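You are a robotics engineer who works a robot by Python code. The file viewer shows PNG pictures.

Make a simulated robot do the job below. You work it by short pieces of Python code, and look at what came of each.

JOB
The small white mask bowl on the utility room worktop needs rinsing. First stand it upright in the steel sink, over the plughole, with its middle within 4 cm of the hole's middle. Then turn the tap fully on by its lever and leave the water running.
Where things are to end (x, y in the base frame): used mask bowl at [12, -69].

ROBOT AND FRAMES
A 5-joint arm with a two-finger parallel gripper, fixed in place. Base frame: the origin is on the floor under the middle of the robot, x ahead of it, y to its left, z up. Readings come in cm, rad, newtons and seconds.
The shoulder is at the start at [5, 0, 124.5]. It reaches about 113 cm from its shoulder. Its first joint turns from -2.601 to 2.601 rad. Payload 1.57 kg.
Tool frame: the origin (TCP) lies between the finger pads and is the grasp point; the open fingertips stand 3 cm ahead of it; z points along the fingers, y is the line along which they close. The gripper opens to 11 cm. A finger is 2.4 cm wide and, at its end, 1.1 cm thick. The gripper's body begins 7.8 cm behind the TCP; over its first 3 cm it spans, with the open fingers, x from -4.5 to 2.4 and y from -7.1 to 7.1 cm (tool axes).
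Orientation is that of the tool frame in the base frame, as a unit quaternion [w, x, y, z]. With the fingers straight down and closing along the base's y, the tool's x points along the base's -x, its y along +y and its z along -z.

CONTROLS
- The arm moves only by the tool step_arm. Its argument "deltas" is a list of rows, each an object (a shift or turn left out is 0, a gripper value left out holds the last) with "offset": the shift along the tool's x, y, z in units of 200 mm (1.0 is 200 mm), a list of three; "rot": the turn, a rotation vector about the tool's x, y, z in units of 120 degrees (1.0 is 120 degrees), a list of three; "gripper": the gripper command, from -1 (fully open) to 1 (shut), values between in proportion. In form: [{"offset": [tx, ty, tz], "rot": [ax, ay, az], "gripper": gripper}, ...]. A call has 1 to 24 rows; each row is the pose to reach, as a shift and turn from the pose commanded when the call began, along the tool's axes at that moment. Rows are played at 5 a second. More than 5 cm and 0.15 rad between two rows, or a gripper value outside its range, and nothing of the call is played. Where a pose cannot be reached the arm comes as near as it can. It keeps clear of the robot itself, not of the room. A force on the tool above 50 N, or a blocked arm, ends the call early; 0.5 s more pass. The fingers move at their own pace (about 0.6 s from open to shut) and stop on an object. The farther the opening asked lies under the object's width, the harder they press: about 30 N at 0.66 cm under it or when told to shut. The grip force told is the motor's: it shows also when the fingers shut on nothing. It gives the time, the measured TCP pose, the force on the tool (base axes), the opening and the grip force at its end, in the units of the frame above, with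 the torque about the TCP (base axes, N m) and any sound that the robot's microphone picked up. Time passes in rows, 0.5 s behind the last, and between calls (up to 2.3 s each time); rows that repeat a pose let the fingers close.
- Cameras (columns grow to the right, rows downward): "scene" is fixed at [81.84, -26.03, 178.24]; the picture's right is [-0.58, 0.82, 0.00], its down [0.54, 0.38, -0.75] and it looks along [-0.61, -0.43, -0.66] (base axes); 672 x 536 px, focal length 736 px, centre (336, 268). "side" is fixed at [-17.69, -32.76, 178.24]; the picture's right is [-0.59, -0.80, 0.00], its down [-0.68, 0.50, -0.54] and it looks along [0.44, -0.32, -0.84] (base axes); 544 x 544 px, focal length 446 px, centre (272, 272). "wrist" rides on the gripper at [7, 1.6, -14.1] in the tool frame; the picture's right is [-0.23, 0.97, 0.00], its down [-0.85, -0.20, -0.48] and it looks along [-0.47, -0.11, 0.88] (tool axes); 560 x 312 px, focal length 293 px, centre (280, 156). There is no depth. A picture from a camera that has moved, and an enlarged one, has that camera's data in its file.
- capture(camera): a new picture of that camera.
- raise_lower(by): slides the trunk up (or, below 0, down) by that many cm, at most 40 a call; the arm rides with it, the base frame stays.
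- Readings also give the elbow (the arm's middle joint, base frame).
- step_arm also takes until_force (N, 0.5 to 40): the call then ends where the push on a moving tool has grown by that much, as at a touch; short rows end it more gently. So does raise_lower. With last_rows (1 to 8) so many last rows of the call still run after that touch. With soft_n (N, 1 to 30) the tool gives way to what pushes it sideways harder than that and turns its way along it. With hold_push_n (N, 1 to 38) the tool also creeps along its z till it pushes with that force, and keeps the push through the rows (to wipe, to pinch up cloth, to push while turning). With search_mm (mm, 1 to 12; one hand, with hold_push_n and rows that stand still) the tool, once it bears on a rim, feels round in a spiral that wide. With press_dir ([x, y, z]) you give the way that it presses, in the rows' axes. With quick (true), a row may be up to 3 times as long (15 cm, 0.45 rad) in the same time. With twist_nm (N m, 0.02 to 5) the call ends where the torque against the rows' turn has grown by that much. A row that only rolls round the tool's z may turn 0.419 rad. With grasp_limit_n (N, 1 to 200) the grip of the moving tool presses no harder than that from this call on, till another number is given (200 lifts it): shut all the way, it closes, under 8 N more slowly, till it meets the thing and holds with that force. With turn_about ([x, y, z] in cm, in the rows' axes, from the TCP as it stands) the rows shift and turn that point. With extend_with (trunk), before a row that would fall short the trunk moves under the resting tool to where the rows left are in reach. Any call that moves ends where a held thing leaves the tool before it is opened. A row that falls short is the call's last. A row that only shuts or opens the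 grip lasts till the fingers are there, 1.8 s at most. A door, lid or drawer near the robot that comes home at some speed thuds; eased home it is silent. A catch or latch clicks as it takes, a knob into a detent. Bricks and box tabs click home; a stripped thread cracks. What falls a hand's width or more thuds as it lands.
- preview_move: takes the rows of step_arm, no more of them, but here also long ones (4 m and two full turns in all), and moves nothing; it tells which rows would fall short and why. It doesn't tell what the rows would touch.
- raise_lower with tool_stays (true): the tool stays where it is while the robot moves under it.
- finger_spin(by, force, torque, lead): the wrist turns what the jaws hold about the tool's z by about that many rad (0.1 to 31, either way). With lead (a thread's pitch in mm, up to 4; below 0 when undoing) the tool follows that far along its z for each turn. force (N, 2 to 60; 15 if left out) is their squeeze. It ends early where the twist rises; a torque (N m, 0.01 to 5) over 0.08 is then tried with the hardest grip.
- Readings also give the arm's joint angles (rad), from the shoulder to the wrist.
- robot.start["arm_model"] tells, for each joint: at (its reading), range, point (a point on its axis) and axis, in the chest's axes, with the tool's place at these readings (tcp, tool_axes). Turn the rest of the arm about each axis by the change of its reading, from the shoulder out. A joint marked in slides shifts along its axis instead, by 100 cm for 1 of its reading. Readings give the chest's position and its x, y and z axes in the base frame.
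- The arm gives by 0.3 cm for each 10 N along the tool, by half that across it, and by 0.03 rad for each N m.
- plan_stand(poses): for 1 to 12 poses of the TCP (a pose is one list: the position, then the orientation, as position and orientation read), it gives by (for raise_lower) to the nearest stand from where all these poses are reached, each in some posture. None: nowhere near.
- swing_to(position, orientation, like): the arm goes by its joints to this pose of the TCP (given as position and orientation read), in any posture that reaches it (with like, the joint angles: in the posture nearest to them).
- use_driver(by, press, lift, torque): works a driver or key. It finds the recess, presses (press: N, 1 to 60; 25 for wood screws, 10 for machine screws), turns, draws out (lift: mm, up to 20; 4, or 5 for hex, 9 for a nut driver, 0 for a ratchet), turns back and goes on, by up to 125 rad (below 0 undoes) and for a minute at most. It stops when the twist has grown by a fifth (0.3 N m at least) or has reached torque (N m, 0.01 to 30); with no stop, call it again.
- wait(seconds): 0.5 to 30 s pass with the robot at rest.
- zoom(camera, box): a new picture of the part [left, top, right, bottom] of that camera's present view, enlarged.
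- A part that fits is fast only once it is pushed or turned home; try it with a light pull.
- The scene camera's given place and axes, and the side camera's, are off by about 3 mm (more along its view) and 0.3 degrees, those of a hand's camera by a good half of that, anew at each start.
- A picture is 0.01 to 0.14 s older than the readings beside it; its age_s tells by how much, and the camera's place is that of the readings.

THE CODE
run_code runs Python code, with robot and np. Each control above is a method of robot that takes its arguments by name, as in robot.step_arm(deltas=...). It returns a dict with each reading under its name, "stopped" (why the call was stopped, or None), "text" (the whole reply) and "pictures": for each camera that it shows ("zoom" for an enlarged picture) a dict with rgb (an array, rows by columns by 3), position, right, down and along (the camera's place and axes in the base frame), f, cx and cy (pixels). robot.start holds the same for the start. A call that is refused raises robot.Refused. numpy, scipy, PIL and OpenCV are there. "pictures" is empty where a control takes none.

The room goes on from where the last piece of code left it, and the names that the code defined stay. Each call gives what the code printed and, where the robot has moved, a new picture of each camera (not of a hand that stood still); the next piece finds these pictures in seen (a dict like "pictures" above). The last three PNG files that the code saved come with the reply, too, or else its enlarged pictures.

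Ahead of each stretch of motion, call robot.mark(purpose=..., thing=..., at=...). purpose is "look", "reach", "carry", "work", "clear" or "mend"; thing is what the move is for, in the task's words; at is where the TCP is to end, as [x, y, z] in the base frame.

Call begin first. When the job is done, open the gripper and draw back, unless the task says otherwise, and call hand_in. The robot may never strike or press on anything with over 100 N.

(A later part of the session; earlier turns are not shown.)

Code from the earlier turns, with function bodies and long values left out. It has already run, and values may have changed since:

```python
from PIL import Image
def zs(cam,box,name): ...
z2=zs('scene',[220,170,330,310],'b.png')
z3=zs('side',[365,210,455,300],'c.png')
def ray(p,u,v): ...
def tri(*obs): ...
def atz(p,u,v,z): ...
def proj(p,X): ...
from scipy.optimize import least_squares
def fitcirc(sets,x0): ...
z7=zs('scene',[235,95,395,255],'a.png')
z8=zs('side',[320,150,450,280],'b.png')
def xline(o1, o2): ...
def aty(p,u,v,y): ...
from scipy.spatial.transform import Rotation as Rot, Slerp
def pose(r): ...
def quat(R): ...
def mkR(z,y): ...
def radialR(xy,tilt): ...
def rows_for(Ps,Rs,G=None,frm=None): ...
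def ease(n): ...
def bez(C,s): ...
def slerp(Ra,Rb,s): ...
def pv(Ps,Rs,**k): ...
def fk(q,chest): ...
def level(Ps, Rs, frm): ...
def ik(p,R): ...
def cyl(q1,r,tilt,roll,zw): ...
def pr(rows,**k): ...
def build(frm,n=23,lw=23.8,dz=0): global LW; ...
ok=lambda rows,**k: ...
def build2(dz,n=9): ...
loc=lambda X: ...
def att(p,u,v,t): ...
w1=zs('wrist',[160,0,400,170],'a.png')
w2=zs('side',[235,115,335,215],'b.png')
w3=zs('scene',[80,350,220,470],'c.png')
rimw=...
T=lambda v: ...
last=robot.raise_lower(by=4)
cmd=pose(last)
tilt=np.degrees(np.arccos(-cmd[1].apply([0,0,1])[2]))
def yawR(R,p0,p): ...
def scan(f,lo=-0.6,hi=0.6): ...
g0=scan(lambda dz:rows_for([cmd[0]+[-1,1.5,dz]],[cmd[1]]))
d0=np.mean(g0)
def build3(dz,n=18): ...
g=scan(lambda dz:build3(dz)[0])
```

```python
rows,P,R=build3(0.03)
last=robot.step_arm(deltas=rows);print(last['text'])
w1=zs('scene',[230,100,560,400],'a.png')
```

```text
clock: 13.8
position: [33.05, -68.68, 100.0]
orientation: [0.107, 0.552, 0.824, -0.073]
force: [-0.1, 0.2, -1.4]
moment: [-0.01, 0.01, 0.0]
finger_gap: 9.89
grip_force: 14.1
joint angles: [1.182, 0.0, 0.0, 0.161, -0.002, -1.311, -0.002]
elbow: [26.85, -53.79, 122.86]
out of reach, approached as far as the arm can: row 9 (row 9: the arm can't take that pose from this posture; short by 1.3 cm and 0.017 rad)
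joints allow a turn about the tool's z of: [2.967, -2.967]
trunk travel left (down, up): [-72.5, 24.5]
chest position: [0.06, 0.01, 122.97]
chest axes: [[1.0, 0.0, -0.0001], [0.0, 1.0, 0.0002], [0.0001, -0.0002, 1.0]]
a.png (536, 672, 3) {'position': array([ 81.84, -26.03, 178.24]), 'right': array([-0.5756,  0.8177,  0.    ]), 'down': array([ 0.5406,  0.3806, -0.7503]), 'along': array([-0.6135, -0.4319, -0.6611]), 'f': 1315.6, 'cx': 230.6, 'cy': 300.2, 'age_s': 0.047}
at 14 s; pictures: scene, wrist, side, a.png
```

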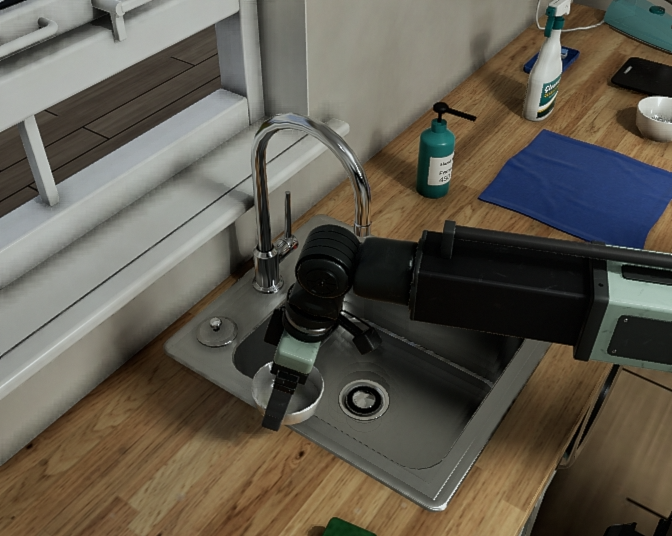

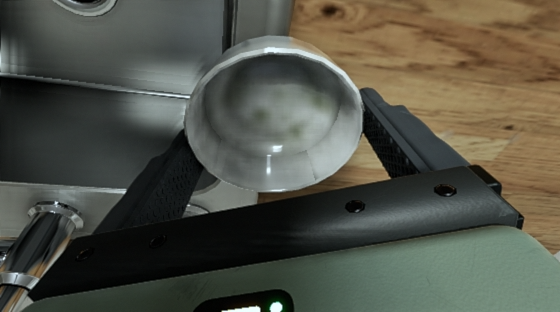

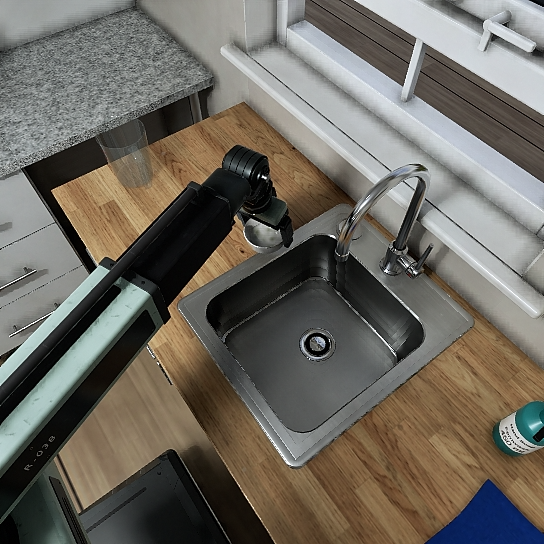

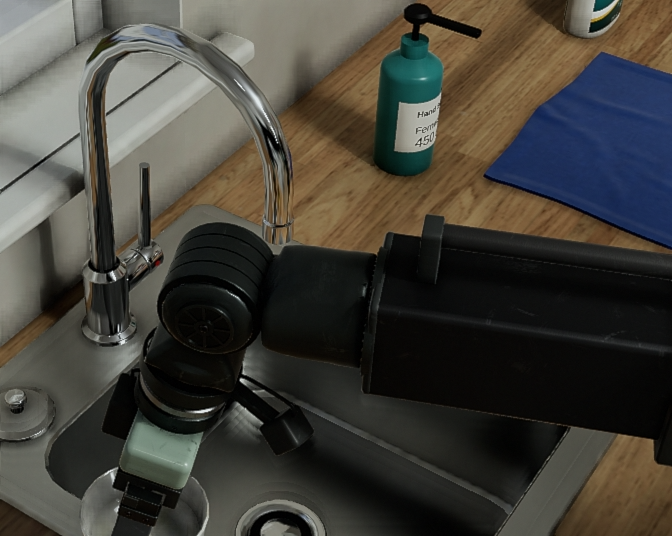

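```python
cmd=pose(last)
g0=scan(lambda dz:rows_for([cmd[0]+[-1,0.5,dz]],[cmd[1]]));print(g0)
d0=np.mean(g0)
def build4(dz,n,const=False):
    s=ease(n)
    P=bez([cmd[0],[25,-63,cmd[0][2]],[11.4,-63.7,cmd[0][2]]],s);R=[yawR(cmd[1],cmd[0],p) for p in P];P[:,2]+=dz if const else d0+(dz-d0)*s
    return rows_for(P,R),P,R
for n in (8,10,14,18,24):
    print(n,scan(lambda dz:build4(dz,n)[0]),scan(lambda dz:build4(dz,n,True)[0]))
```

```text
[-0.15, -0.1, -0.05, 0.0, 0.05, 0.1, 0.15, 0.2, 0.25, 0.3]
8 [0.35, 0.4, 0.45, 0.5, 0.55, 0.6] [0.25, 0.3]
10 [0.35, 0.4, 0.45, 0.5, 0.55, 0.6] [0.25, 0.3]
14 [0.4, 0.45, 0.5, 0.55] [0.2, 0.25, 0.3]
18 [0.4, 0.45] [0.2, 0.25, 0.3, 0.35]
24 [0.45, 0.5] [0.2, 0.25, 0.3, 0.35]
at 14 s; pictures: scene, wrist, side
```

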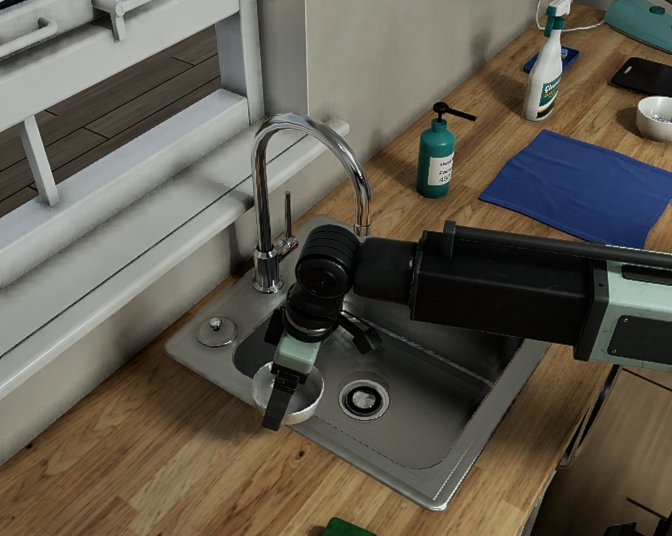

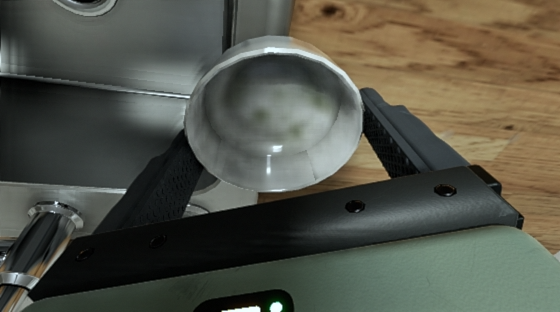

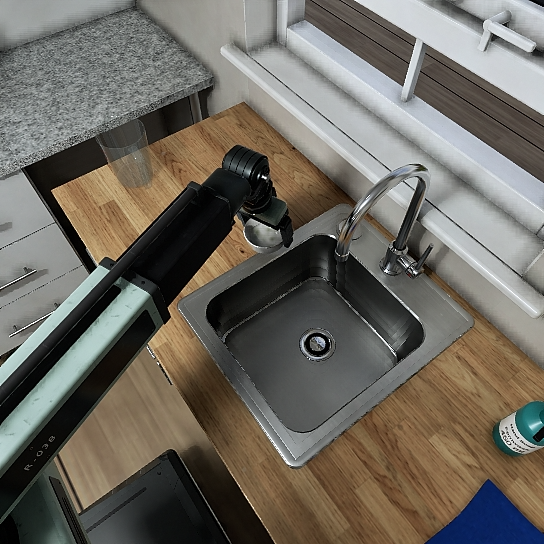

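```python
import time
def centre_rows(P,R,G=None,span=0.45,step=0.05,verbose=True):
    P=np.array(P,float).copy();c=0;out=[]
    for i in range(len(P)):
        good=[]
        for dz in c+np.arange(-span,span+0.01,step):
            Q=P[:i+1].copy();Q[i,2]+=dz
            if ok(rows_for(Q,R[:i+1])): good.append(dz)
        if not good:
            print('row',i+1,'no band');return None,P
        c=(min(good)+max(good))/2;P[i,2]+=c;out.append((round(min(good),2),round(max(good),2),len(good)))
    if verbose: print([(float(a),float(b),n) for a,b,n in out])
    return rows_for(P,R,G),P
t0=time.time()
_,P,R=build4(0,12,True)
rows,P2=centre_rows(P,R);print(time.time()-t0)
pf,Rf=fk(last['joint angles'],last['chest position']);print(pf,cmd[0],(Rf.inv()*cmd[1]).as_rotvec())
```

```text
[(-0.15, 0.3, 10), (-0.08, 0.37, 10), (0.05, 0.5, 10), (0.07, 0.52, 10), (0.2, 0.7, 11), (0.2, 0.7, 11), (0.2, 0.7, 11), (0.15, 0.65, 11), (0.2, 0.7, 11), (0.2, 0.65, 10), (0.17, 0.67, 11), (0.17, 0.62, 10)]
44.72599935531616
[ 33.14030601 -68.68098992  99.98275098] [ 33.05 -68.68 100.  ] [-7.65809202e-05  9.96312030e-05  8.29765987e-04]
at 14 s; pictures: scene, wrist, side
```

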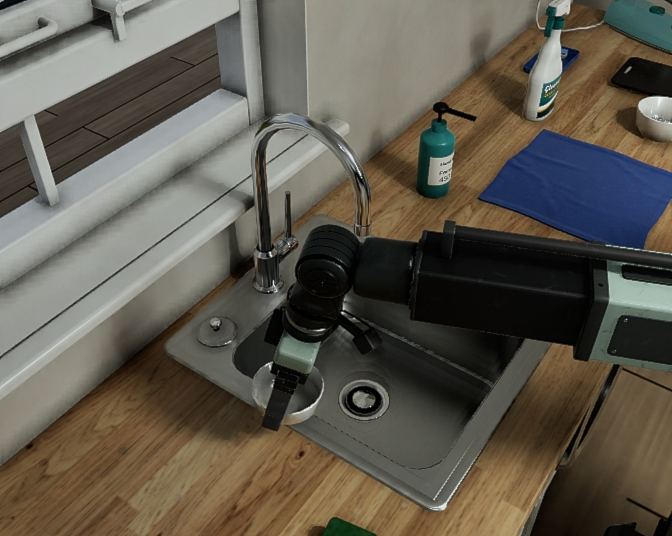

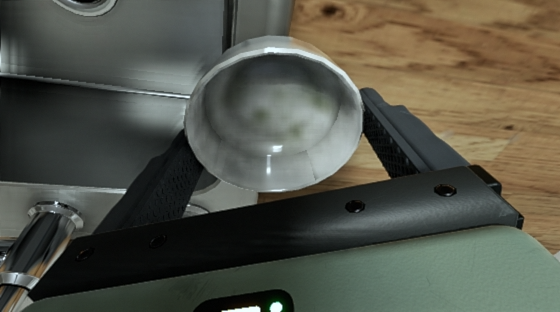

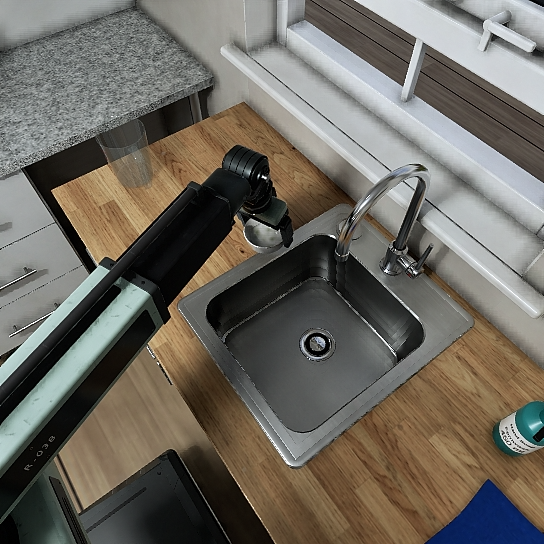

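```python
last=robot.step_arm(deltas=rows);print(last['text'])
w1=zs('scene',[230,100,560,400],'a.png')
w2=zs('side',[240,130,460,350],'b.png')
```

```text
clock: 15.2
position: [26.5, -65.34, 100.14]
orientation: [0.105, 0.581, 0.803, -0.08]
force: [1.0, -0.1, -0.8]
moment: [-0.01, 0.01, 0.02]
finger_gap: 9.89
grip_force: 14.7
joint angles: [1.251, 0.0, 0.0, 0.106, -0.007, -1.306, 0.005]
elbow: [21.52, -49.74, 122.88]
out of reach, approached as far as the arm can: row 5 (row 5: the arm can't take that pose from this posture; short by 0.9 cm and 0.017 rad)
joints allow a turn about the tool's z of: [2.967, -2.967]
trunk travel left (down, up): [-72.5, 24.5]
chest position: [0.05, 0.02, 122.97]
chest axes: [[1.0, 0.0, 0.0], [0.0, 1.0, 0.0001], [0.0, -0.0001, 1.0]]
a.png (536, 672, 3) {'position': array([ 81.84, -26.03, 178.24]), 'right': array([-0.5756,  0.8177,  0.    ]), 'down': array([ 0.5406,  0.3806, -0.7503]), 'along': array([-0.6135, -0.4319, -0.6611]), 'f': 1315.6, 'cx': 230.6, 'cy': 300.2, 'age_s': 0.042}
b.png (544, 544, 3) {'position': array([-17.69, -32.76, 178.24]), 'right': array([-0.595 , -0.8037,  0.    ]), 'down': array([-0.6755,  0.5001, -0.5418]), 'along': array([ 0.4355, -0.3224, -0.8405]), 'f': 1103.4, 'cx': 79.1, 'cy': 351.1, 'age_s': 0.022}
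at 15 s; pictures: scene, wrist, side, a.png, b.png
```

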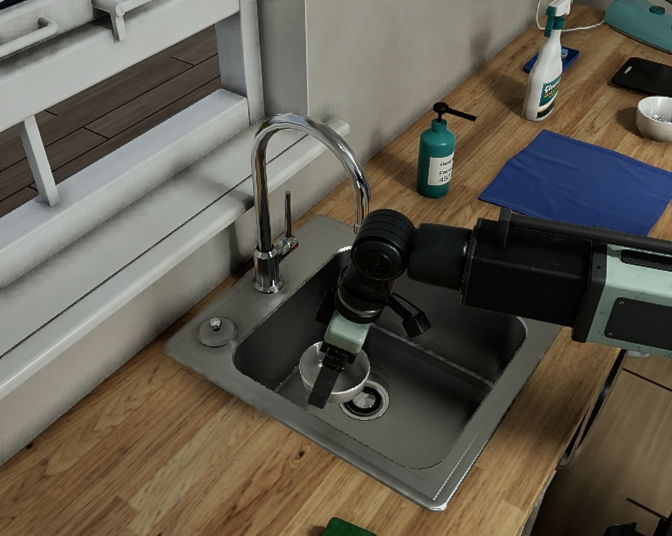

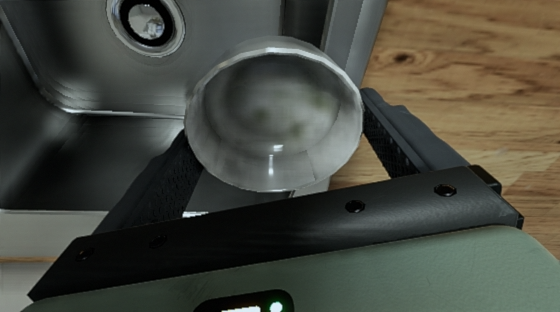

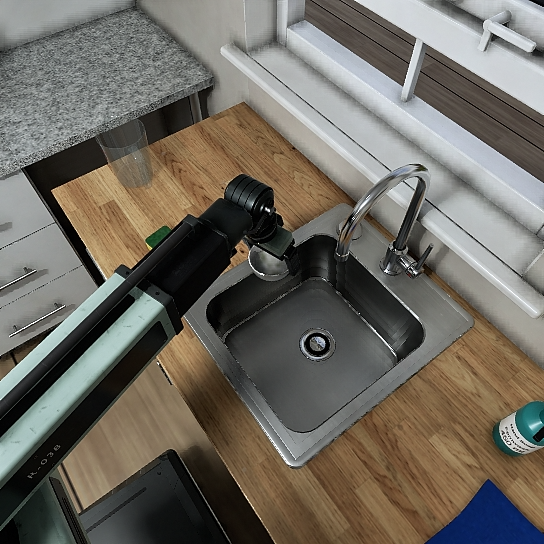

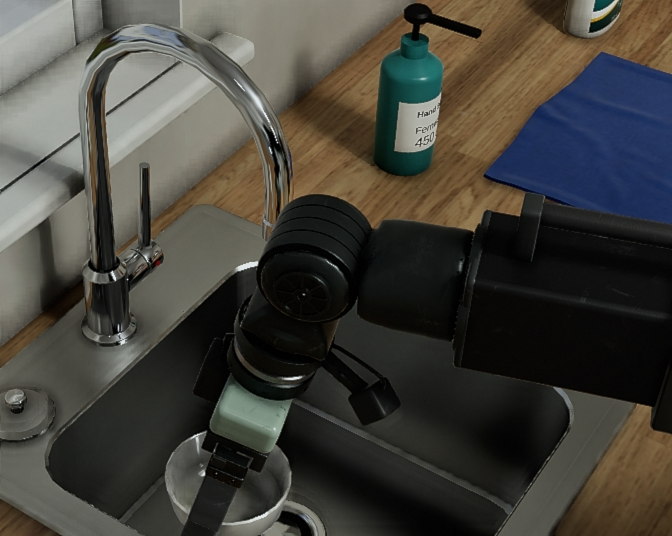

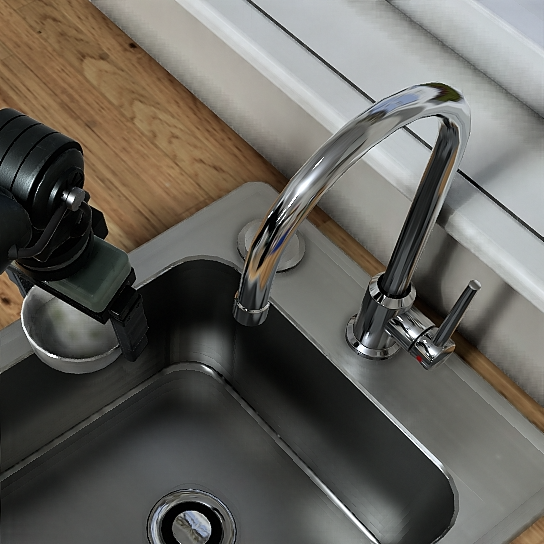

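```python
cmd=pose(last);q=list(last['joint angles'])
pf,Rf=fk(q,last['chest position']);print(pf,cmd[0])
Pt=np.array([11.4,-63.6,100.03]);Rt=radialR(Pt,14.85)
q1,e,_=ik(Pt,Rt);like=[q1,0,0,e,0,-1.311,0];print(like,fk(like,[0,0,123.0])[0])
robot.mark(purpose='carry',thing='used mask bowl',at=[12,-69.3,79.5])
try:
    last=robot.swing_to(position=Pt.tolist(),orientation=quat(Rt),like=like);print(last['text'])
except robot.Refused as ex: print('refused',ex)
w1=zs('scene',[230,100,560,400],'a.png')
w2=zs('side',[240,130,460,350],'b.png')
```

```text
[ 26.52554066 -65.36820823 100.01338441] [ 26.5  -65.34 100.14]
[np.float64(1.4703329353997092), 0, 0, np.float64(0.058225164988110124), 0, -1.311, 0] [ 11.40290849 -63.61237507 100.01040626]
clock: 16.4
position: [11.31, -63.71, 100.02]
orientation: [0.095, 0.665, 0.735, -0.087]
force: [0.5, 0.5, -1.4]
moment: [0.0, 0.03, -0.01]
finger_gap: 9.89
grip_force: 13.7
joint angles: [1.47, 0.0, 0.0, 0.059, -0.002, -1.312, 0.002]
elbow: [10.01, -47.65, 123.08]
trunk travel left (down, up): [-72.5, 24.5]
chest position: [0.04, 0.03, 122.97]
chest axes: [[1.0, 0.0, 0.0], [0.0, 1.0, 0.0001], [0.0, -0.0001, 1.0]]
a.png (536, 672, 3) {'position': array([ 81.84, -26.03, 178.24]), 'right': array([-0.5756,  0.8177,  0.    ]), 'down': array([ 0.5406,  0.3806, -0.7503]), 'along': array([-0.6135, -0.4319, -0.6611]), 'f': 1315.6, 'cx': 230.6, 'cy': 300.2, 'age_s': 0.027}
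b.png (544, 544, 3) {'position': array([-17.69, -32.76, 178.24]), 'right': array([-0.595 , -0.8037,  0.    ]), 'down': array([-0.6755,  0.5001, -0.5418]), 'along': array([ 0.4355, -0.3224, -0.8405]), 'f': 1103.4, 'cx': 79.1, 'cy': 351.1, 'age_s': 0.04}
at 16 s; pictures: scene, wrist, side, a.png, b.png
```

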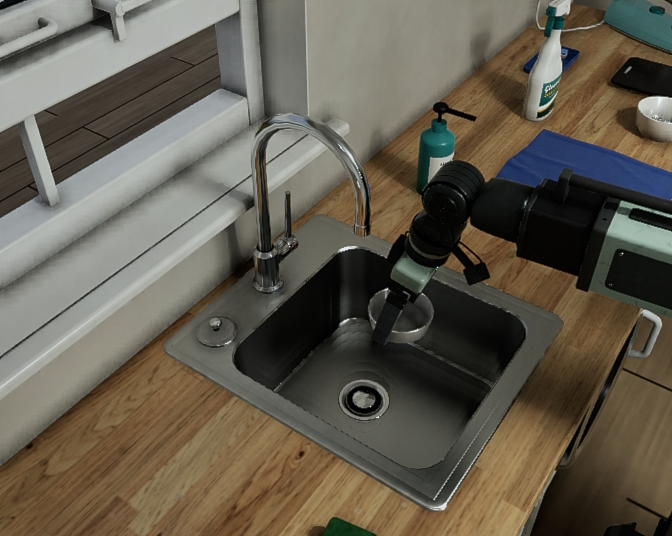

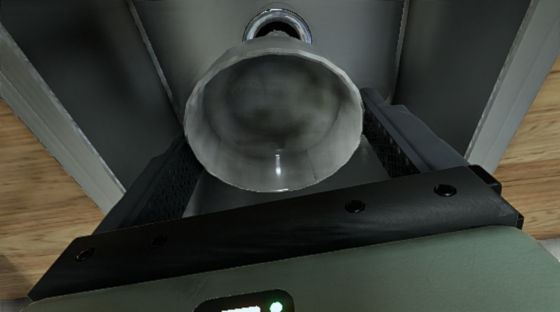

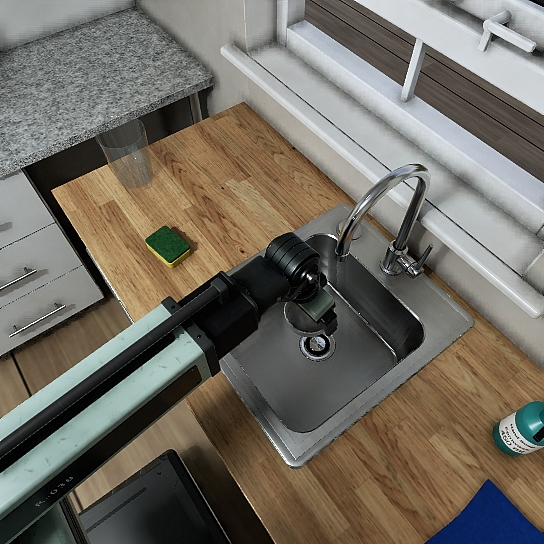

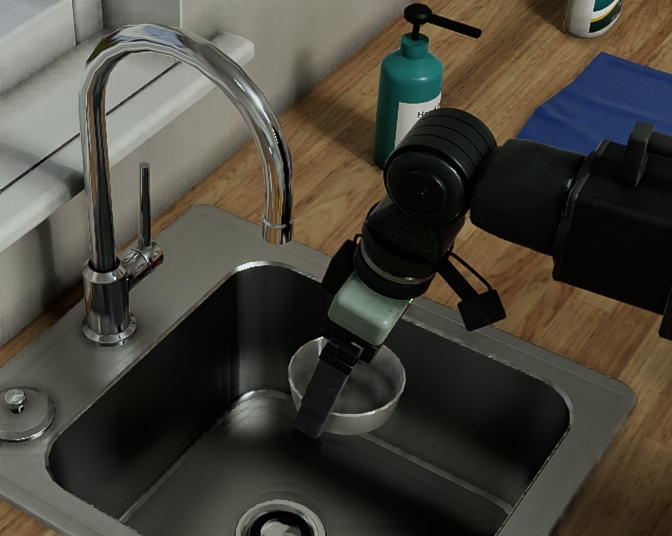

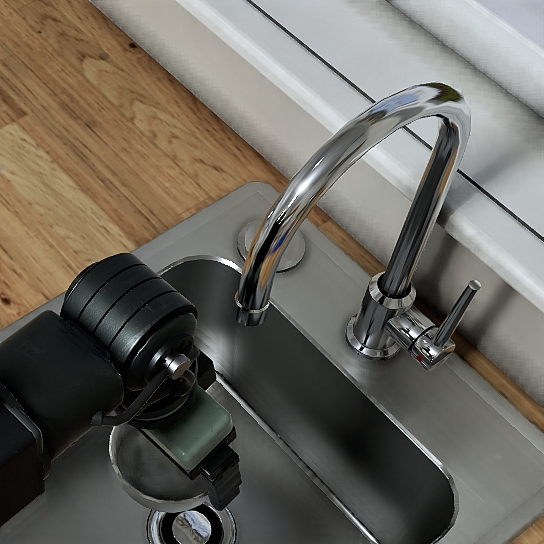

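```python
last=robot.raise_lower(by=-18);print(last['text'])
if last['stopped'] is None:
    zt=fk(last['joint angles'],[0,0,105.0])[0][2]
    Pt=np.array([12.0,-69.3,zt]);Rt=radialR(Pt,14.85)
    q1,e,_=ik(Pt,Rt);like=[q1,0,0,e,0,-1.311,0]
    last=robot.swing_to(position=Pt.tolist(),orientation=quat(Rt),like=like);print(last['text'])
w1=zs('scene',[280,180,500,450],'a.png')
```

```text
clock: 18.9
position: [11.39, -63.63, 81.99]
orientation: [0.095, 0.665, 0.735, -0.087]
force: [-0.6, -0.3, -1.4]
moment: [0.0, 0.01, 0.01]
finger_gap: 9.89
grip_force: 13.8
joint angles: [1.47, 0.0, 0.0, 0.059, -0.002, -1.312, 0.0]
elbow: [9.67, -47.67, 104.97]
trunk travel left (down, up): [-54.5, 42.5]
chest position: [-0.09, -0.12, 105.05]
chest axes: [[1.0, 0.0, 0.0001], [0.0, 1.0, 0.0001], [-0.0001, -0.0001, 1.0]]
clock: 19.9
position: [11.97, -69.41, 81.94]
orientation: [0.095, 0.665, 0.736, -0.087]
force: [0.4, 0.0, -0.6]
moment: [-0.03, 0.02, 0.03]
finger_gap: 9.89
grip_force: 13.9
joint angles: [1.47, 0.0, 0.0, 0.115, -0.002, -1.312, 0.0]
elbow: [10.41, -53.48, 105.24]
trunk travel left (down, up): [-54.5, 42.5]
chest position: [-0.07, -0.03, 105.08]
chest axes: [[1.0, 0.0, 0.0001], [0.0, 1.0, 0.0], [-0.0001, 0.0, 1.0]]
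a.png (536, 672, 3) {'position': array([ 81.84, -26.03, 178.24]), 'right': array([-0.5756,  0.8177,  0.    ]), 'down': array([ 0.5406,  0.3806, -0.7503]), 'along': array([-0.6135, -0.4319, -0.6611]), 'f': 1461.7, 'cx': 228.8, 'cy': 174.7, 'age_s': 0.027}
at 20 s; pictures: scene, wrist, side, a.png
```

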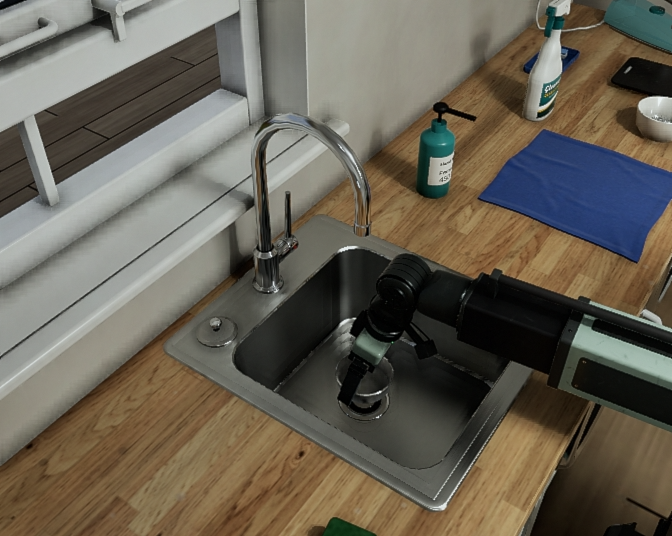

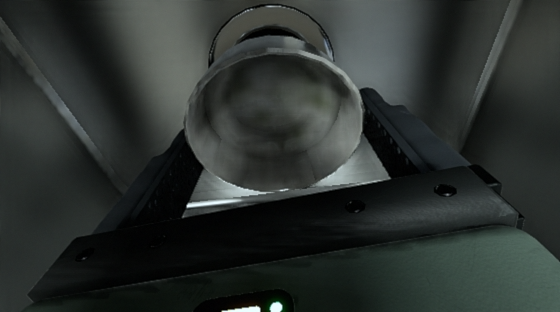

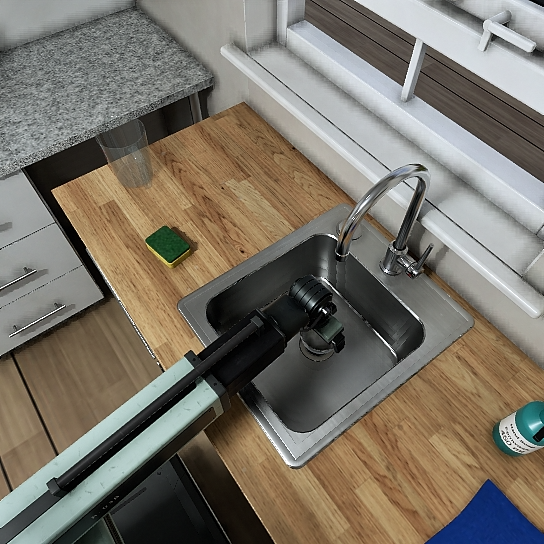

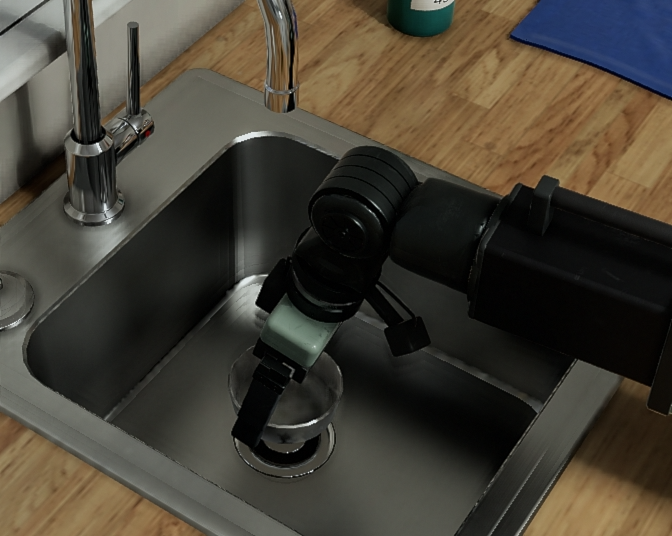

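```python
last=robot.raise_lower(by=-3.6,until_force=3);print(last['text'])
w1=zs('scene',[315,330,415,430],'a.png')
```

```text
clock: 22.6
position: [12.01, -69.39, 79.12]
orientation: [0.095, 0.665, 0.736, -0.087]
force: [0.8, 0.5, -1.2]
moment: [-0.02, 0.02, -0.01]
finger_gap: 9.89
grip_force: 14.2
joint angles: [1.47, 0.0, 0.0, 0.115, -0.002, -1.312, 0.002]
elbow: [10.19, -53.09, 102.12]
trunk travel left (down, up): [-51.5, 45.5]
chest position: [0.02, 0.04, 101.94]
chest axes: [[1.0, 0.0, 0.0001], [0.0, 1.0, 0.0001], [-0.0001, -0.0001, 1.0]]
stopped: the force on the tool changed by as much as was asked; the commanded pose is now the measured one
a.png (536, 672, 3) {'position': array([ 81.84, -26.03, 178.24]), 'right': array([-0.5756,  0.8177,  0.    ]), 'down': array([ 0.5406,  0.3806, -0.7503]), 'along': array([-0.6135, -0.4319, -0.6611]), 'f': 3946.7, 'cx': 180.6, 'cy': -332.3, 'age_s': 0.046}
at 23 s; pictures: scene, wrist, side, a.png
```

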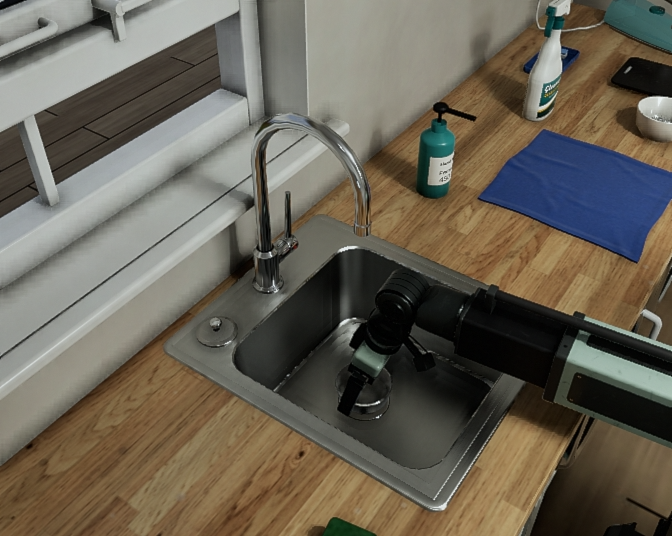

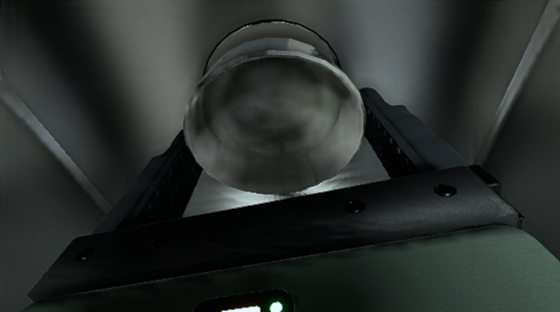

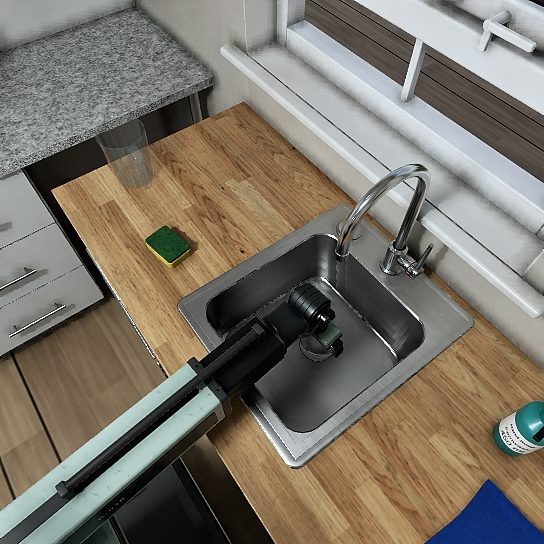

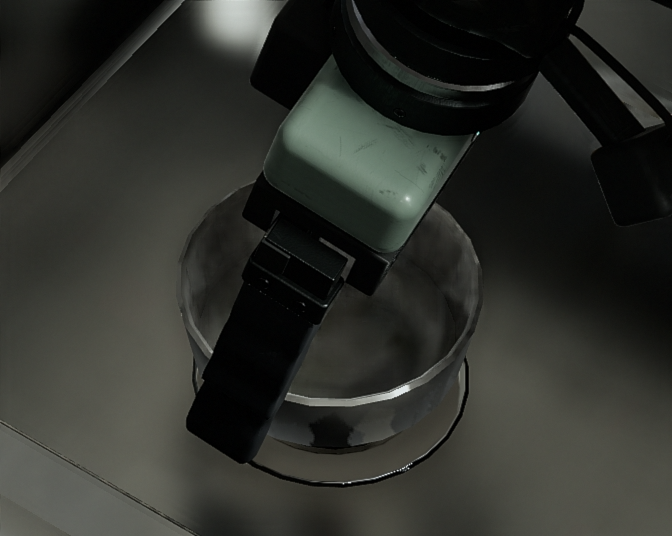

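```python
robot.mark(purpose='clear',thing='used mask bowl',at=[12,-69.4,87])
last=robot.step_arm(deltas=[{'gripper':-1}]);print(last['text'])
def box(xs,ys,zs_,n=5):
    return np.array([[x,y,z] for x in np.linspace(*xs,3) for y in np.linspace(*ys,n) for z in np.linspace(*zs_,n)])
def handpts(gap):
    g=gap/2;w=max(6.0,g+1.7)
    H=[box((-1.2,1.2),(g,g+1.1),(1,3)),box((-1.2,1.2),(-g-1.1,-g),(1,3)),box((-1.3,1.3),(g,g+1.7),(-7.8,1)),box((-1.3,1.3),(-g-1.7,-g),(-7.8,1)),box((-2.4,2.4),(-w,w),(-12,-7.8),9),box((-4.7,-2),(-2.5,2.5),(-14,-8.5)),box((5,9),(-0.6,3.8),(-16.5,-12))]
    H.append(np.array([[3.5*np.cos(a),3.5*np.sin(a),z] for a in np.linspace(0,6.28,16) for z in np.linspace(-27,-12,10)]))
    H.append(box((-2,2),(-6,4.5),(-26,-22)))
    return np.vstack(H)
sp=np.array([[12,-89.4,z] for z in np.linspace(92,116,25)]+[[12,-79.9-9.5*np.cos(a),116+9.5*np.sin(a)] for a in np.linspace(0,np.pi,30)]+[[12,-70.4,z] for z in np.linspace(116,113,5)])
def clear(p,R,gap):
    H=p+R.apply(handpts(gap))
    ds=np.linalg.norm(H[:,None]-sp[None],axis=2).min()-1.4
    ins=np.minimum.reduce([H[:,0]+5.5,29.5-H[:,0],H[:,1]+84.3,-47.5-H[:,1]])
    dk=np.hypot(np.maximum(ins,0),np.maximum(H[:,2]-92,0)).min()
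    db=np.hypot(np.maximum(np.hypot(H[:,0]-12,H[:,1]+69)-5,0),np.maximum(H[:,2]-79,0)).min()
    return round(ds,1),round(dk,1),round(db,1)
def ikq(p,R,q0,chest):
    def f(x):
        pp,RR=fk([x[0],0,0,*x[1:5]],[0,0,x[5]]);return np.r_[(pp-p)/20,(RR.inv()*R).as_rotvec()]
    o=least_squares(f,[q0[0],*q0[3:],chest]);return [o.x[0],0,0,*o.x[1:5]],o.x[5]
def toolz(tilt,yaw):
    t,y=np.radians([tilt,yaw]);return np.array([np.sin(t)*np.sin(y),-np.sin(t)*np.cos(y),-np.cos(t)])
print('sill front',xline((z7,300,222),(z8,470,318)),xline((z7,300,246),(z8,470,342)),'wall line',xline((z7,250,177),(z8,490,247)))
lev=np.array([5.6,-89.3,104.7])
for tilt,yaw in ((78,10),(75,10),(78,0)):
    z=toolz(tilt,yaw);RL=mkR(z,np.cross([0,0,1],z));Ppre=lev-8.5*z
    qL,ch=ikq(Ppre,RL,[1.6,0,0,0.08,0,-0.4,0],110);print(tilt,yaw,Ppre.round(1),np.round(qL,2),round(ch,1))
    qa=np.array(last['joint angles'])
    print([tuple(map(float,clear(*fk(qa+(np.array(qL)-qa)*s,[0,0,ch]),11))) for s in np.linspace(0,1,11)])
```

```text
clock: 23.1
position: [12.0, -69.4, 79.13]
orientation: [0.095, 0.665, 0.735, -0.087]
force: [0.3, 0.5, 0.0]
mean force: [-0.06, 0.12, -0.92]
moment: [-0.01, 0.04, 0.04]
finger_gap: 11.0
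grip_force: 0.0
joint angles: [1.47, 0.0, 0.0, 0.117, -0.002, -1.312, 0.002]
elbow: [10.56, -53.25, 102.24]
joints allow a turn about the tool's z of: [2.967, -2.967]
trunk travel left (down, up): [-51.5, 45.5]
chest position: [0.02, 0.05, 101.94]
chest axes: [[1.0, 0.0, 0.0001], [0.0, 1.0, 0.0], [-0.0001, 0.0, 1.0]]
sill front [-89.  111.6] [-89.9 109.3] wall line [-88.1 116.9]
78 10 [  4.2 -81.1 106.5] [ 1.65  0.    0.    0.06  0.88 -0.33 -0.9 ] 111.4
[(2.4, 10.1, 6.2), (2.9, 9.3, 6.7), (3.4, 7.8, 7.8), (3.7, 5.7, 9.6), (3.9, 3.8, 12.0), (3.0, 2.8, 14.8), (2.1, 3.2, 17.7), (2.2, 5.1, 19.0), (2.6, 7.7, 19.7), (1.7, 10.3, 20.4), (1.8, 10.6, 21.2)]
75 10 [  4.2 -81.2 106.9] [ 1.65  0.    0.    0.07  0.76 -0.36 -0.79] 113.1
[(2.0, 10.1, 7.9), (2.3, 9.6, 8.3), (2.5, 8.0, 9.3), (2.8, 5.9, 10.9), (2.8, 4.1, 13.1), (1.8, 3.7, 15.6), (1.3, 4.1, 18.2), (1.7, 5.7, 20.4), (1.6, 8.1, 21.0), (0.7, 10.6, 21.7), (1.2, 11.5, 22.4)]
78 0 [  5.6 -81.  106.5] [ 1.56  0.    0.    0.06 -0.05 -0.21  0.05] 111.4
[(2.4, 10.1, 6.2), (2.9, 9.5, 7.0), (3.3, 8.1, 8.1), (3.5, 6.3, 9.7), (3.7, 4.6, 11.7), (3.6, 3.7, 14.1), (2.7, 4.2, 16.6), (1.9, 5.2, 18.6), (1.7, 7.3, 19.3), (1.7, 9.9, 20.2), (0.6, 12.7, 21.2)]
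at 23 s; pictures: scene, wrist, side
```

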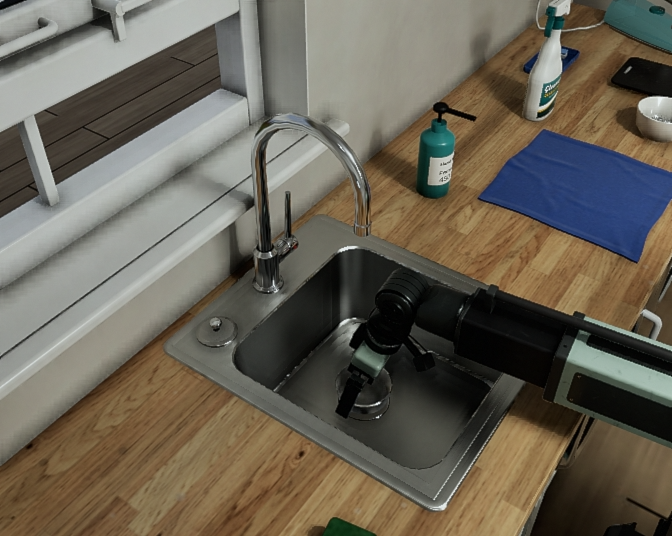

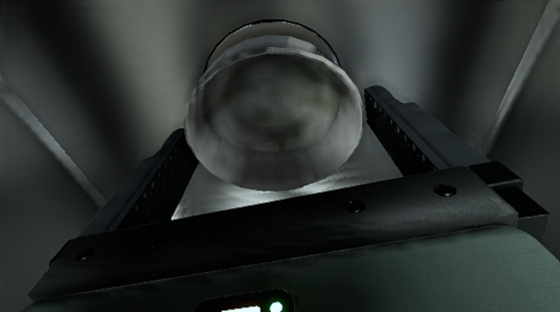

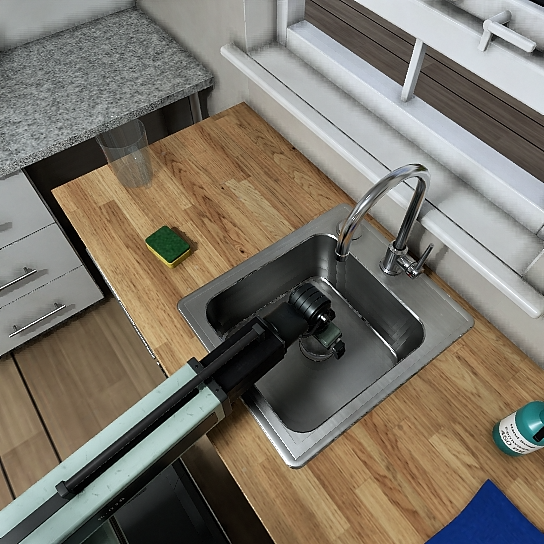

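```python
print('sill top front',atz(z7,300,222,108.5).round(1),atz(z8,470,318,108.5).round(1),'wall line',atz(z7,250,177,108.5).round(1),atz(z8,490,247,108.5).round(1))
for tilt,yaw,back in ((80,15,8.5),(80,20,8.5),(82,18,8.5),(82,18,10),(80,18,10),(84,18,10),(80,25,10)):
    z=toolz(tilt,yaw);RL=mkR(z,np.cross([0,0,1],z));Ppre=lev-back*z
    qL,ch=ikq(Ppre,RL,[1.6,0,0,0.08,0.8,-0.4,-0.8],110);print(tilt,yaw,back,Ppre.round(1),np.round(qL,2),round(ch,1))
    qa=np.array(last['joint angles'])
    C=np.array([clear(*fk(qa+(np.array(qL)-qa)*s,[0,0,ch]),11) for s in np.linspace(0,1,21)]);print('  min',C.min(0),'at lever',clear(lev-1.3*z,RL,3.5))
```

```text
sill top front [ -2.4 -92.  108.5] [  8.2 -91.7 108.5] wall line [ -4.3 -96.7 108.5] [ 10.7 -95.8 108.5]
80 15 8.5 [  3.4 -81.2 106.2] [ 1.7   0.    0.    0.07  1.14 -0.43 -1.17] 110.3
  min [2.8 2.2 5.1] at lever (np.float64(1.9), np.float64(8.9), np.float64(19.4))
80 20 8.5 [  2.7 -81.4 106.2] [ 1.74  0.    0.    0.08  1.23 -0.55 -1.28] 110.3
  min [2.8 2.2 5.1] at lever (np.float64(1.8), np.float64(8.0), np.float64(19.7))
82 18 8.5 [  3.  -81.3 105.9] [ 1.73  0.    0.    0.08  1.27 -0.49 -1.3 ] 109.2
  min [3.  1.9 4. ] at lever (np.float64(1.8), np.float64(7.8), np.float64(19.1))
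82 18 10 [  2.5 -79.9 106.1] [ 1.74  0.    0.    0.06  1.28 -0.5  -1.31] 109.4
  min [3.  2.6 4.2] at lever (np.float64(1.8), np.float64(7.8), np.float64(19.1))
80 18 10 [  2.6 -79.9 106.4] [ 1.74  0.    0.    0.06  1.21 -0.51 -1.25] 110.6
  min [2.7 3.  5.4] at lever (np.float64(1.8), np.float64(8.3), np.float64(19.6))
84 18 10 [  2.5 -79.8 105.7] [ 1.74  0.    0.    0.06  1.35 -0.49 -1.37] 108.2
  min [3.3 2.1 3. ] at lever (np.float64(1.8), np.float64(7.4), np.float64(18.6))
80 25 10 [  1.4 -80.4 106.4] [ 1.79  0.    0.    0.09  1.29 -0.68 -1.35] 110.6
  min [2.7 2.6 5.4] at lever (np.float64(1.7), np.float64(7.4), np.float64(20.0))
at 23 s; pictures: none, as the robot has not moved
```

```python
last=robot.raise_lower(by=8.5);print(last['text'])
chest=50.5-last['trunk travel left (down, up)'][0];print(chest)
if last['stopped'] is None:
    zL=toolz(80,18);RL=mkR(zL,np.cross([0,0,1],zL));Ppre=lev-10.5*zL
    qL,ch=ikq(Ppre,RL,[1.6,0,0,0.08,0.8,-0.4,-0.8],110)
    Ppre[2]+=chest-ch
    robot.mark(purpose='reach',thing='tap lever',at=(lev-1.5*zL).round(1).tolist())
    last=robot.swing_to(position=Ppre.tolist(),orientation=quat(RL),like=[float(a) for a in qL]);print(last['text'],Ppre)
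```

```text
clock: 24.7
position: [12.08, -69.27, 87.51]
orientation: [0.095, 0.665, 0.736, -0.087]
force: [-0.5, 0.4, -0.6]
moment: [0.01, 0.03, 0.01]
finger_gap: 11.0
grip_force: 0.1
joint angles: [1.47, 0.0, 0.0, 0.117, -0.002, -1.312, 0.002]
elbow: [10.26, -53.2, 110.59]
trunk travel left (down, up): [-60.0, 37.0]
chest position: [0.03, -0.1, 110.54]
chest axes: [[1.0, 0.0, 0.0001], [0.0, 1.0, 0.0001], [-0.0001, -0.0001, 1.0]]
110.5
clock: 26.7
position: [2.47, -79.48, 106.3]
orientation: [0.518, 0.451, 0.621, -0.378]
force: [0.4, -0.8, -0.5]
moment: [-0.01, 0.0, 0.0]
finger_gap: 11.0
grip_force: 0.1
joint angles: [1.74, 0.0, 0.0, 0.059, 1.201, -0.511, -1.246]
elbow: [-3.18, -47.15, 110.71]
trunk travel left (down, up): [-60.0, 37.0]
chest position: [0.02, -0.09, 110.54]
chest axes: [[1.0, 0.0, 0.0002], [0.0, 1.0, 0.0], [-0.0002, 0.0, 1.0]] [  2.40461552 -79.46561778 106.37242037]
at 27 s; pictures: scene, wrist, side
```

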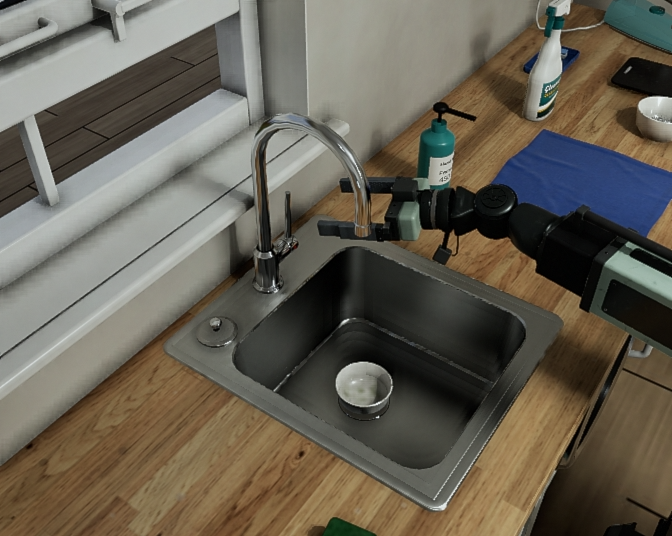

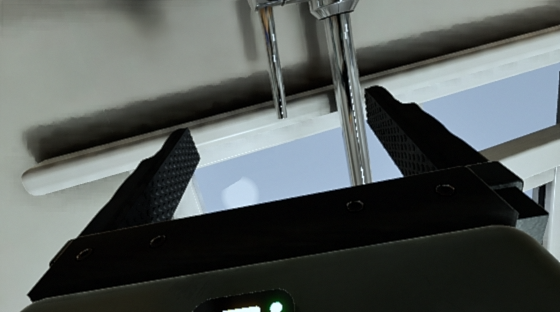

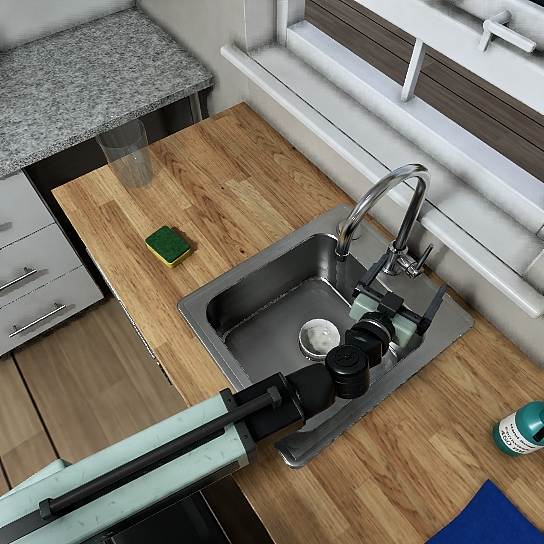

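```python
w1=zs('wrist',[190,0,430,150],'a.png')
Image.fromarray(w1['rgb']).resize((1120,624),Image.LANCZOS).save('a.png')
w2=zs('scene',[320,345,410,430],'b.png')
w3=zs('side',[385,235,440,290],'c.png')
```

```text
a.png (312, 560, 3) {'position': array([ -0.67, -64.5 , 101.8 ]), 'right': array([0.9396, 0.2607, 0.2216]), 'down': array([-0.2864,  0.2447,  0.9263]), 'along': array([ 0.1872, -0.9339,  0.3047]), 'f': 610.0, 'cx': 217.6, 'cy': 324.5, 'age_s': 0.021}
b.png (536, 672, 3) {'position': array([ 81.84, -26.03, 178.24]), 'right': array([-0.5756,  0.8177,  0.    ]), 'down': array([ 0.5406,  0.3806, -0.7503]), 'along': array([-0.6135, -0.4319, -0.6611]), 'f': 4643.2, 'cx': 153.1, 'cy': -485.6, 'age_s': 0.043}
c.png (544, 544, 3) {'position': array([-17.69, -32.76, 178.24]), 'right': array([-0.595 , -0.8037,  0.    ]), 'down': array([-0.6755,  0.5001, -0.5418]), 'along': array([ 0.4355, -0.3224, -0.8405]), 'f': 4413.6, 'cx': -1117.7, 'cy': 366.0, 'age_s': 0.023}
at 27 s; pictures: a.png, b.png, c.png
```

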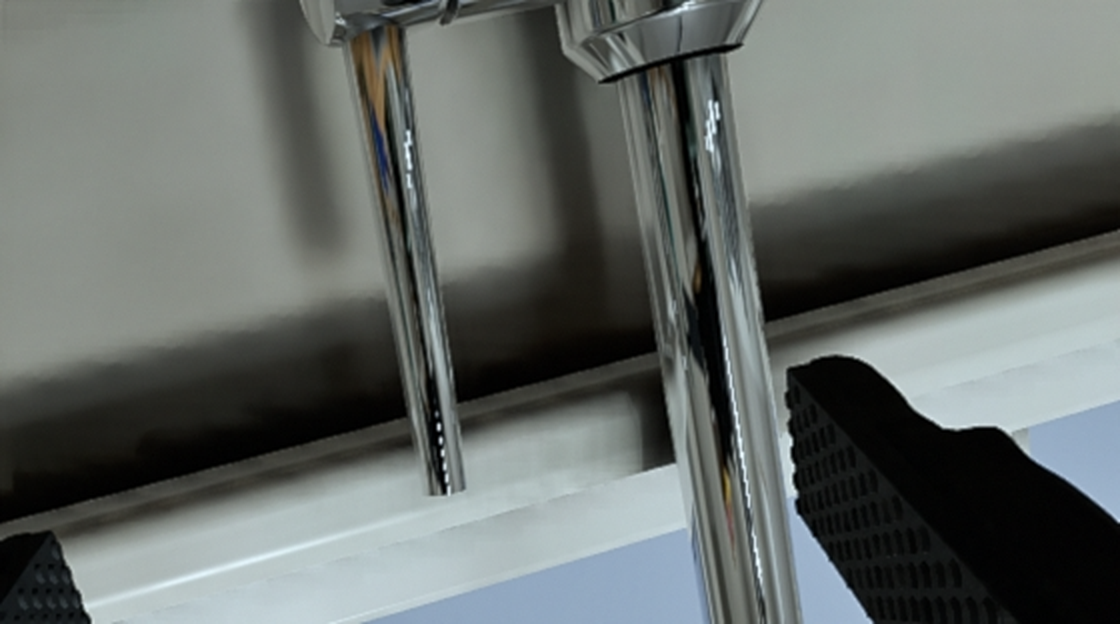

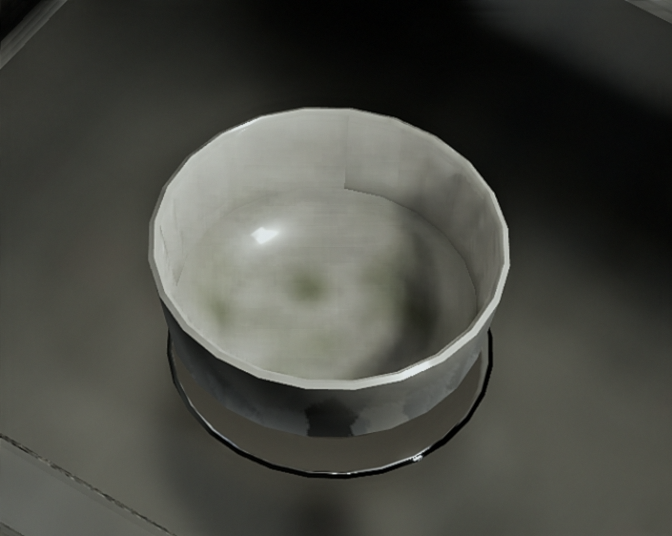

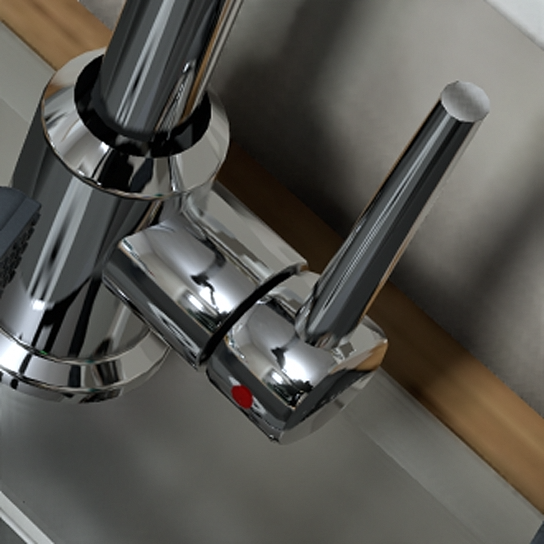

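```python
cmd=pose(last)
rimb=[(149,253),(151,222),(164,187),(191,155),(222,132),(262,115),(305,107),(351,108),(397,118),(437,137),(470,162),(494,192),(508,227),(509,263),(500,299),(478,332),(447,360),(405,379),(358,389),(306,388),(256,377),(212,356),(180,328),(159,294)]
Q=np.array([atz(w2,u,v,78.9) for u,v in rimb]);o=least_squares(lambda x:np.hypot(Q[:,0]-x[0],Q[:,1]-x[1])-x[2],[12,-69,5]);print('bowl',o.x.round(2),np.abs(o.fun).max().round(2))
print('tip',tri((z2,385,87),(z3,404,212),(w1,223,245)),aty(w1,223,245,-89.35).round(2))
print('root',tri((z2,385,254),(z3,318,350),(w1,187.5,16)),aty(w1,187.5,16,-89.35).round(2))
print('mid L/R',aty(w1,398/2,350/2,-89.35).round(2),aty(w1,447/2,342/2,-89.35).round(2))
print('riser',aty(w1,619/2,85/2,-89.35).round(2),aty(w1,727/2,60/2,-89.35).round(2))
print('gap ring',aty(w1,446/2,22/2,-89.35).round(2),'hub end',aty(w1,325/2,44/2,-89.35).round(2))
print('sill under/wall',aty(w1,150,220,-96).round(1),'front lower',aty(w1,150,272,-91.8).round(1),'top',aty(w1,250,293,-91.8).round(1))
T=lambda v:cmd[0]+cmd[1].apply(v)
print('finger tips pred',2*proj(w1,T([1.2,5.5,3])),2*proj(w1,T([1.2,-5.5,3])))
```

```text
bowl [ 11.67 -69.52   4.99] 0.05
tip (array([  5.39, -89.58, 106.91]), [0.43, 0.28, 0.26]) [  5.34 -89.35 106.6 ]
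root (array([  5.95, -89.54,  98.02]), [0.46, 0.23, 0.3]) [  5.96 -89.35  97.74]
mid L/R [  5.   -89.35 103.56] [  6.05 -89.35 103.65]
riser [ 10.7  -89.35  99.58] [ 13.15 -89.35  99.55]
gap ring [  7.38 -89.35  97.82] hub end [  4.96 -89.35  97.78]
sill under/wall [  3.5 -96.  105.6] front lower [  2.3 -91.8 107.4] top [  6.7 -91.8 109.7]
finger tips pred [794.3409287  371.64761472] [ 69.33230571 533.27574366]
at 27 s; pictures: none, as the robot has not moved
```

```python
dlev=np.array([-0.062,0,1.]);dlev/=np.linalg.norm(dlev)
zG=toolz(76,18);RG=mkR(zG,np.cross(dlev,zG))
PG=np.array([5.53,-89.45,104.4])-1.5*zG
def build5(dz,n=10):
    s=ease(n);P=cmd[0]+(PG-cmd[0])*s[:,None];R=slerp(cmd[1],RG,s);P=level(P,R,cmd);P[:,2]+=dz*s
    return rows_for(P,R,0.42),P,R
g=scan(lambda dz:build5(dz)[0]);print(g,build5(0)[1][-1],clear(PG,RG,3.2))
if g and min(g)<=-0.05 and max(g)>=0.05:
    robot.mark(purpose='reach',thing='tap lever',at=PG.round(1).tolist())
    last=robot.step_arm(deltas=build5(0)[0]);print(last['text'])
    w1=zs('side',[360,210,460,310],'a.png')
```

```text
[-0.4, -0.35, -0.3, -0.25, -0.2, -0.15, -0.1, -0.05, 0.0, 0.05, 0.1, 0.15, 0.2, 0.25, 0.3, 0.35] [  5.0802432  -88.06579089 104.77365024] (np.float64(2.1), np.float64(9.3), np.float64(20.5))
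clock: 29.2
position: [4.96, -88.08, 104.77]
orientation: [0.511, 0.482, 0.622, -0.346]
force: [-0.9, 0.2, -0.4]
moment: [0.0, 0.02, -0.03]
finger_gap: 5.51
grip_force: 0.0
joint angles: [1.681, 0.0, 0.0, 0.145, 1.042, -0.489, -1.028]
elbow: [-1.29, -55.96, 110.44]
joints allow a turn about the tool's z of: [4.014, -1.92]
trunk travel left (down, up): [-60.0, 37.0]
chest position: [0.03, -0.09, 110.54]
chest axes: [[1.0, 0.0, 0.0001], [0.0, 1.0, 0.0], [-0.0001, 0.0, 1.0]]
a.png (544, 544, 3) {'position': array([-17.69, -32.76, 178.24]), 'right': array([-0.595 , -0.8037,  0.    ]), 'down': array([-0.6755,  0.5001, -0.5418]), 'along': array([ 0.4355, -0.3224, -0.8405]), 'f': 2427.5, 'cx': -478.7, 'cy': 337.3, 'age_s': 0.037}
at 29 s; pictures: scene, wrist, side, a.png
```

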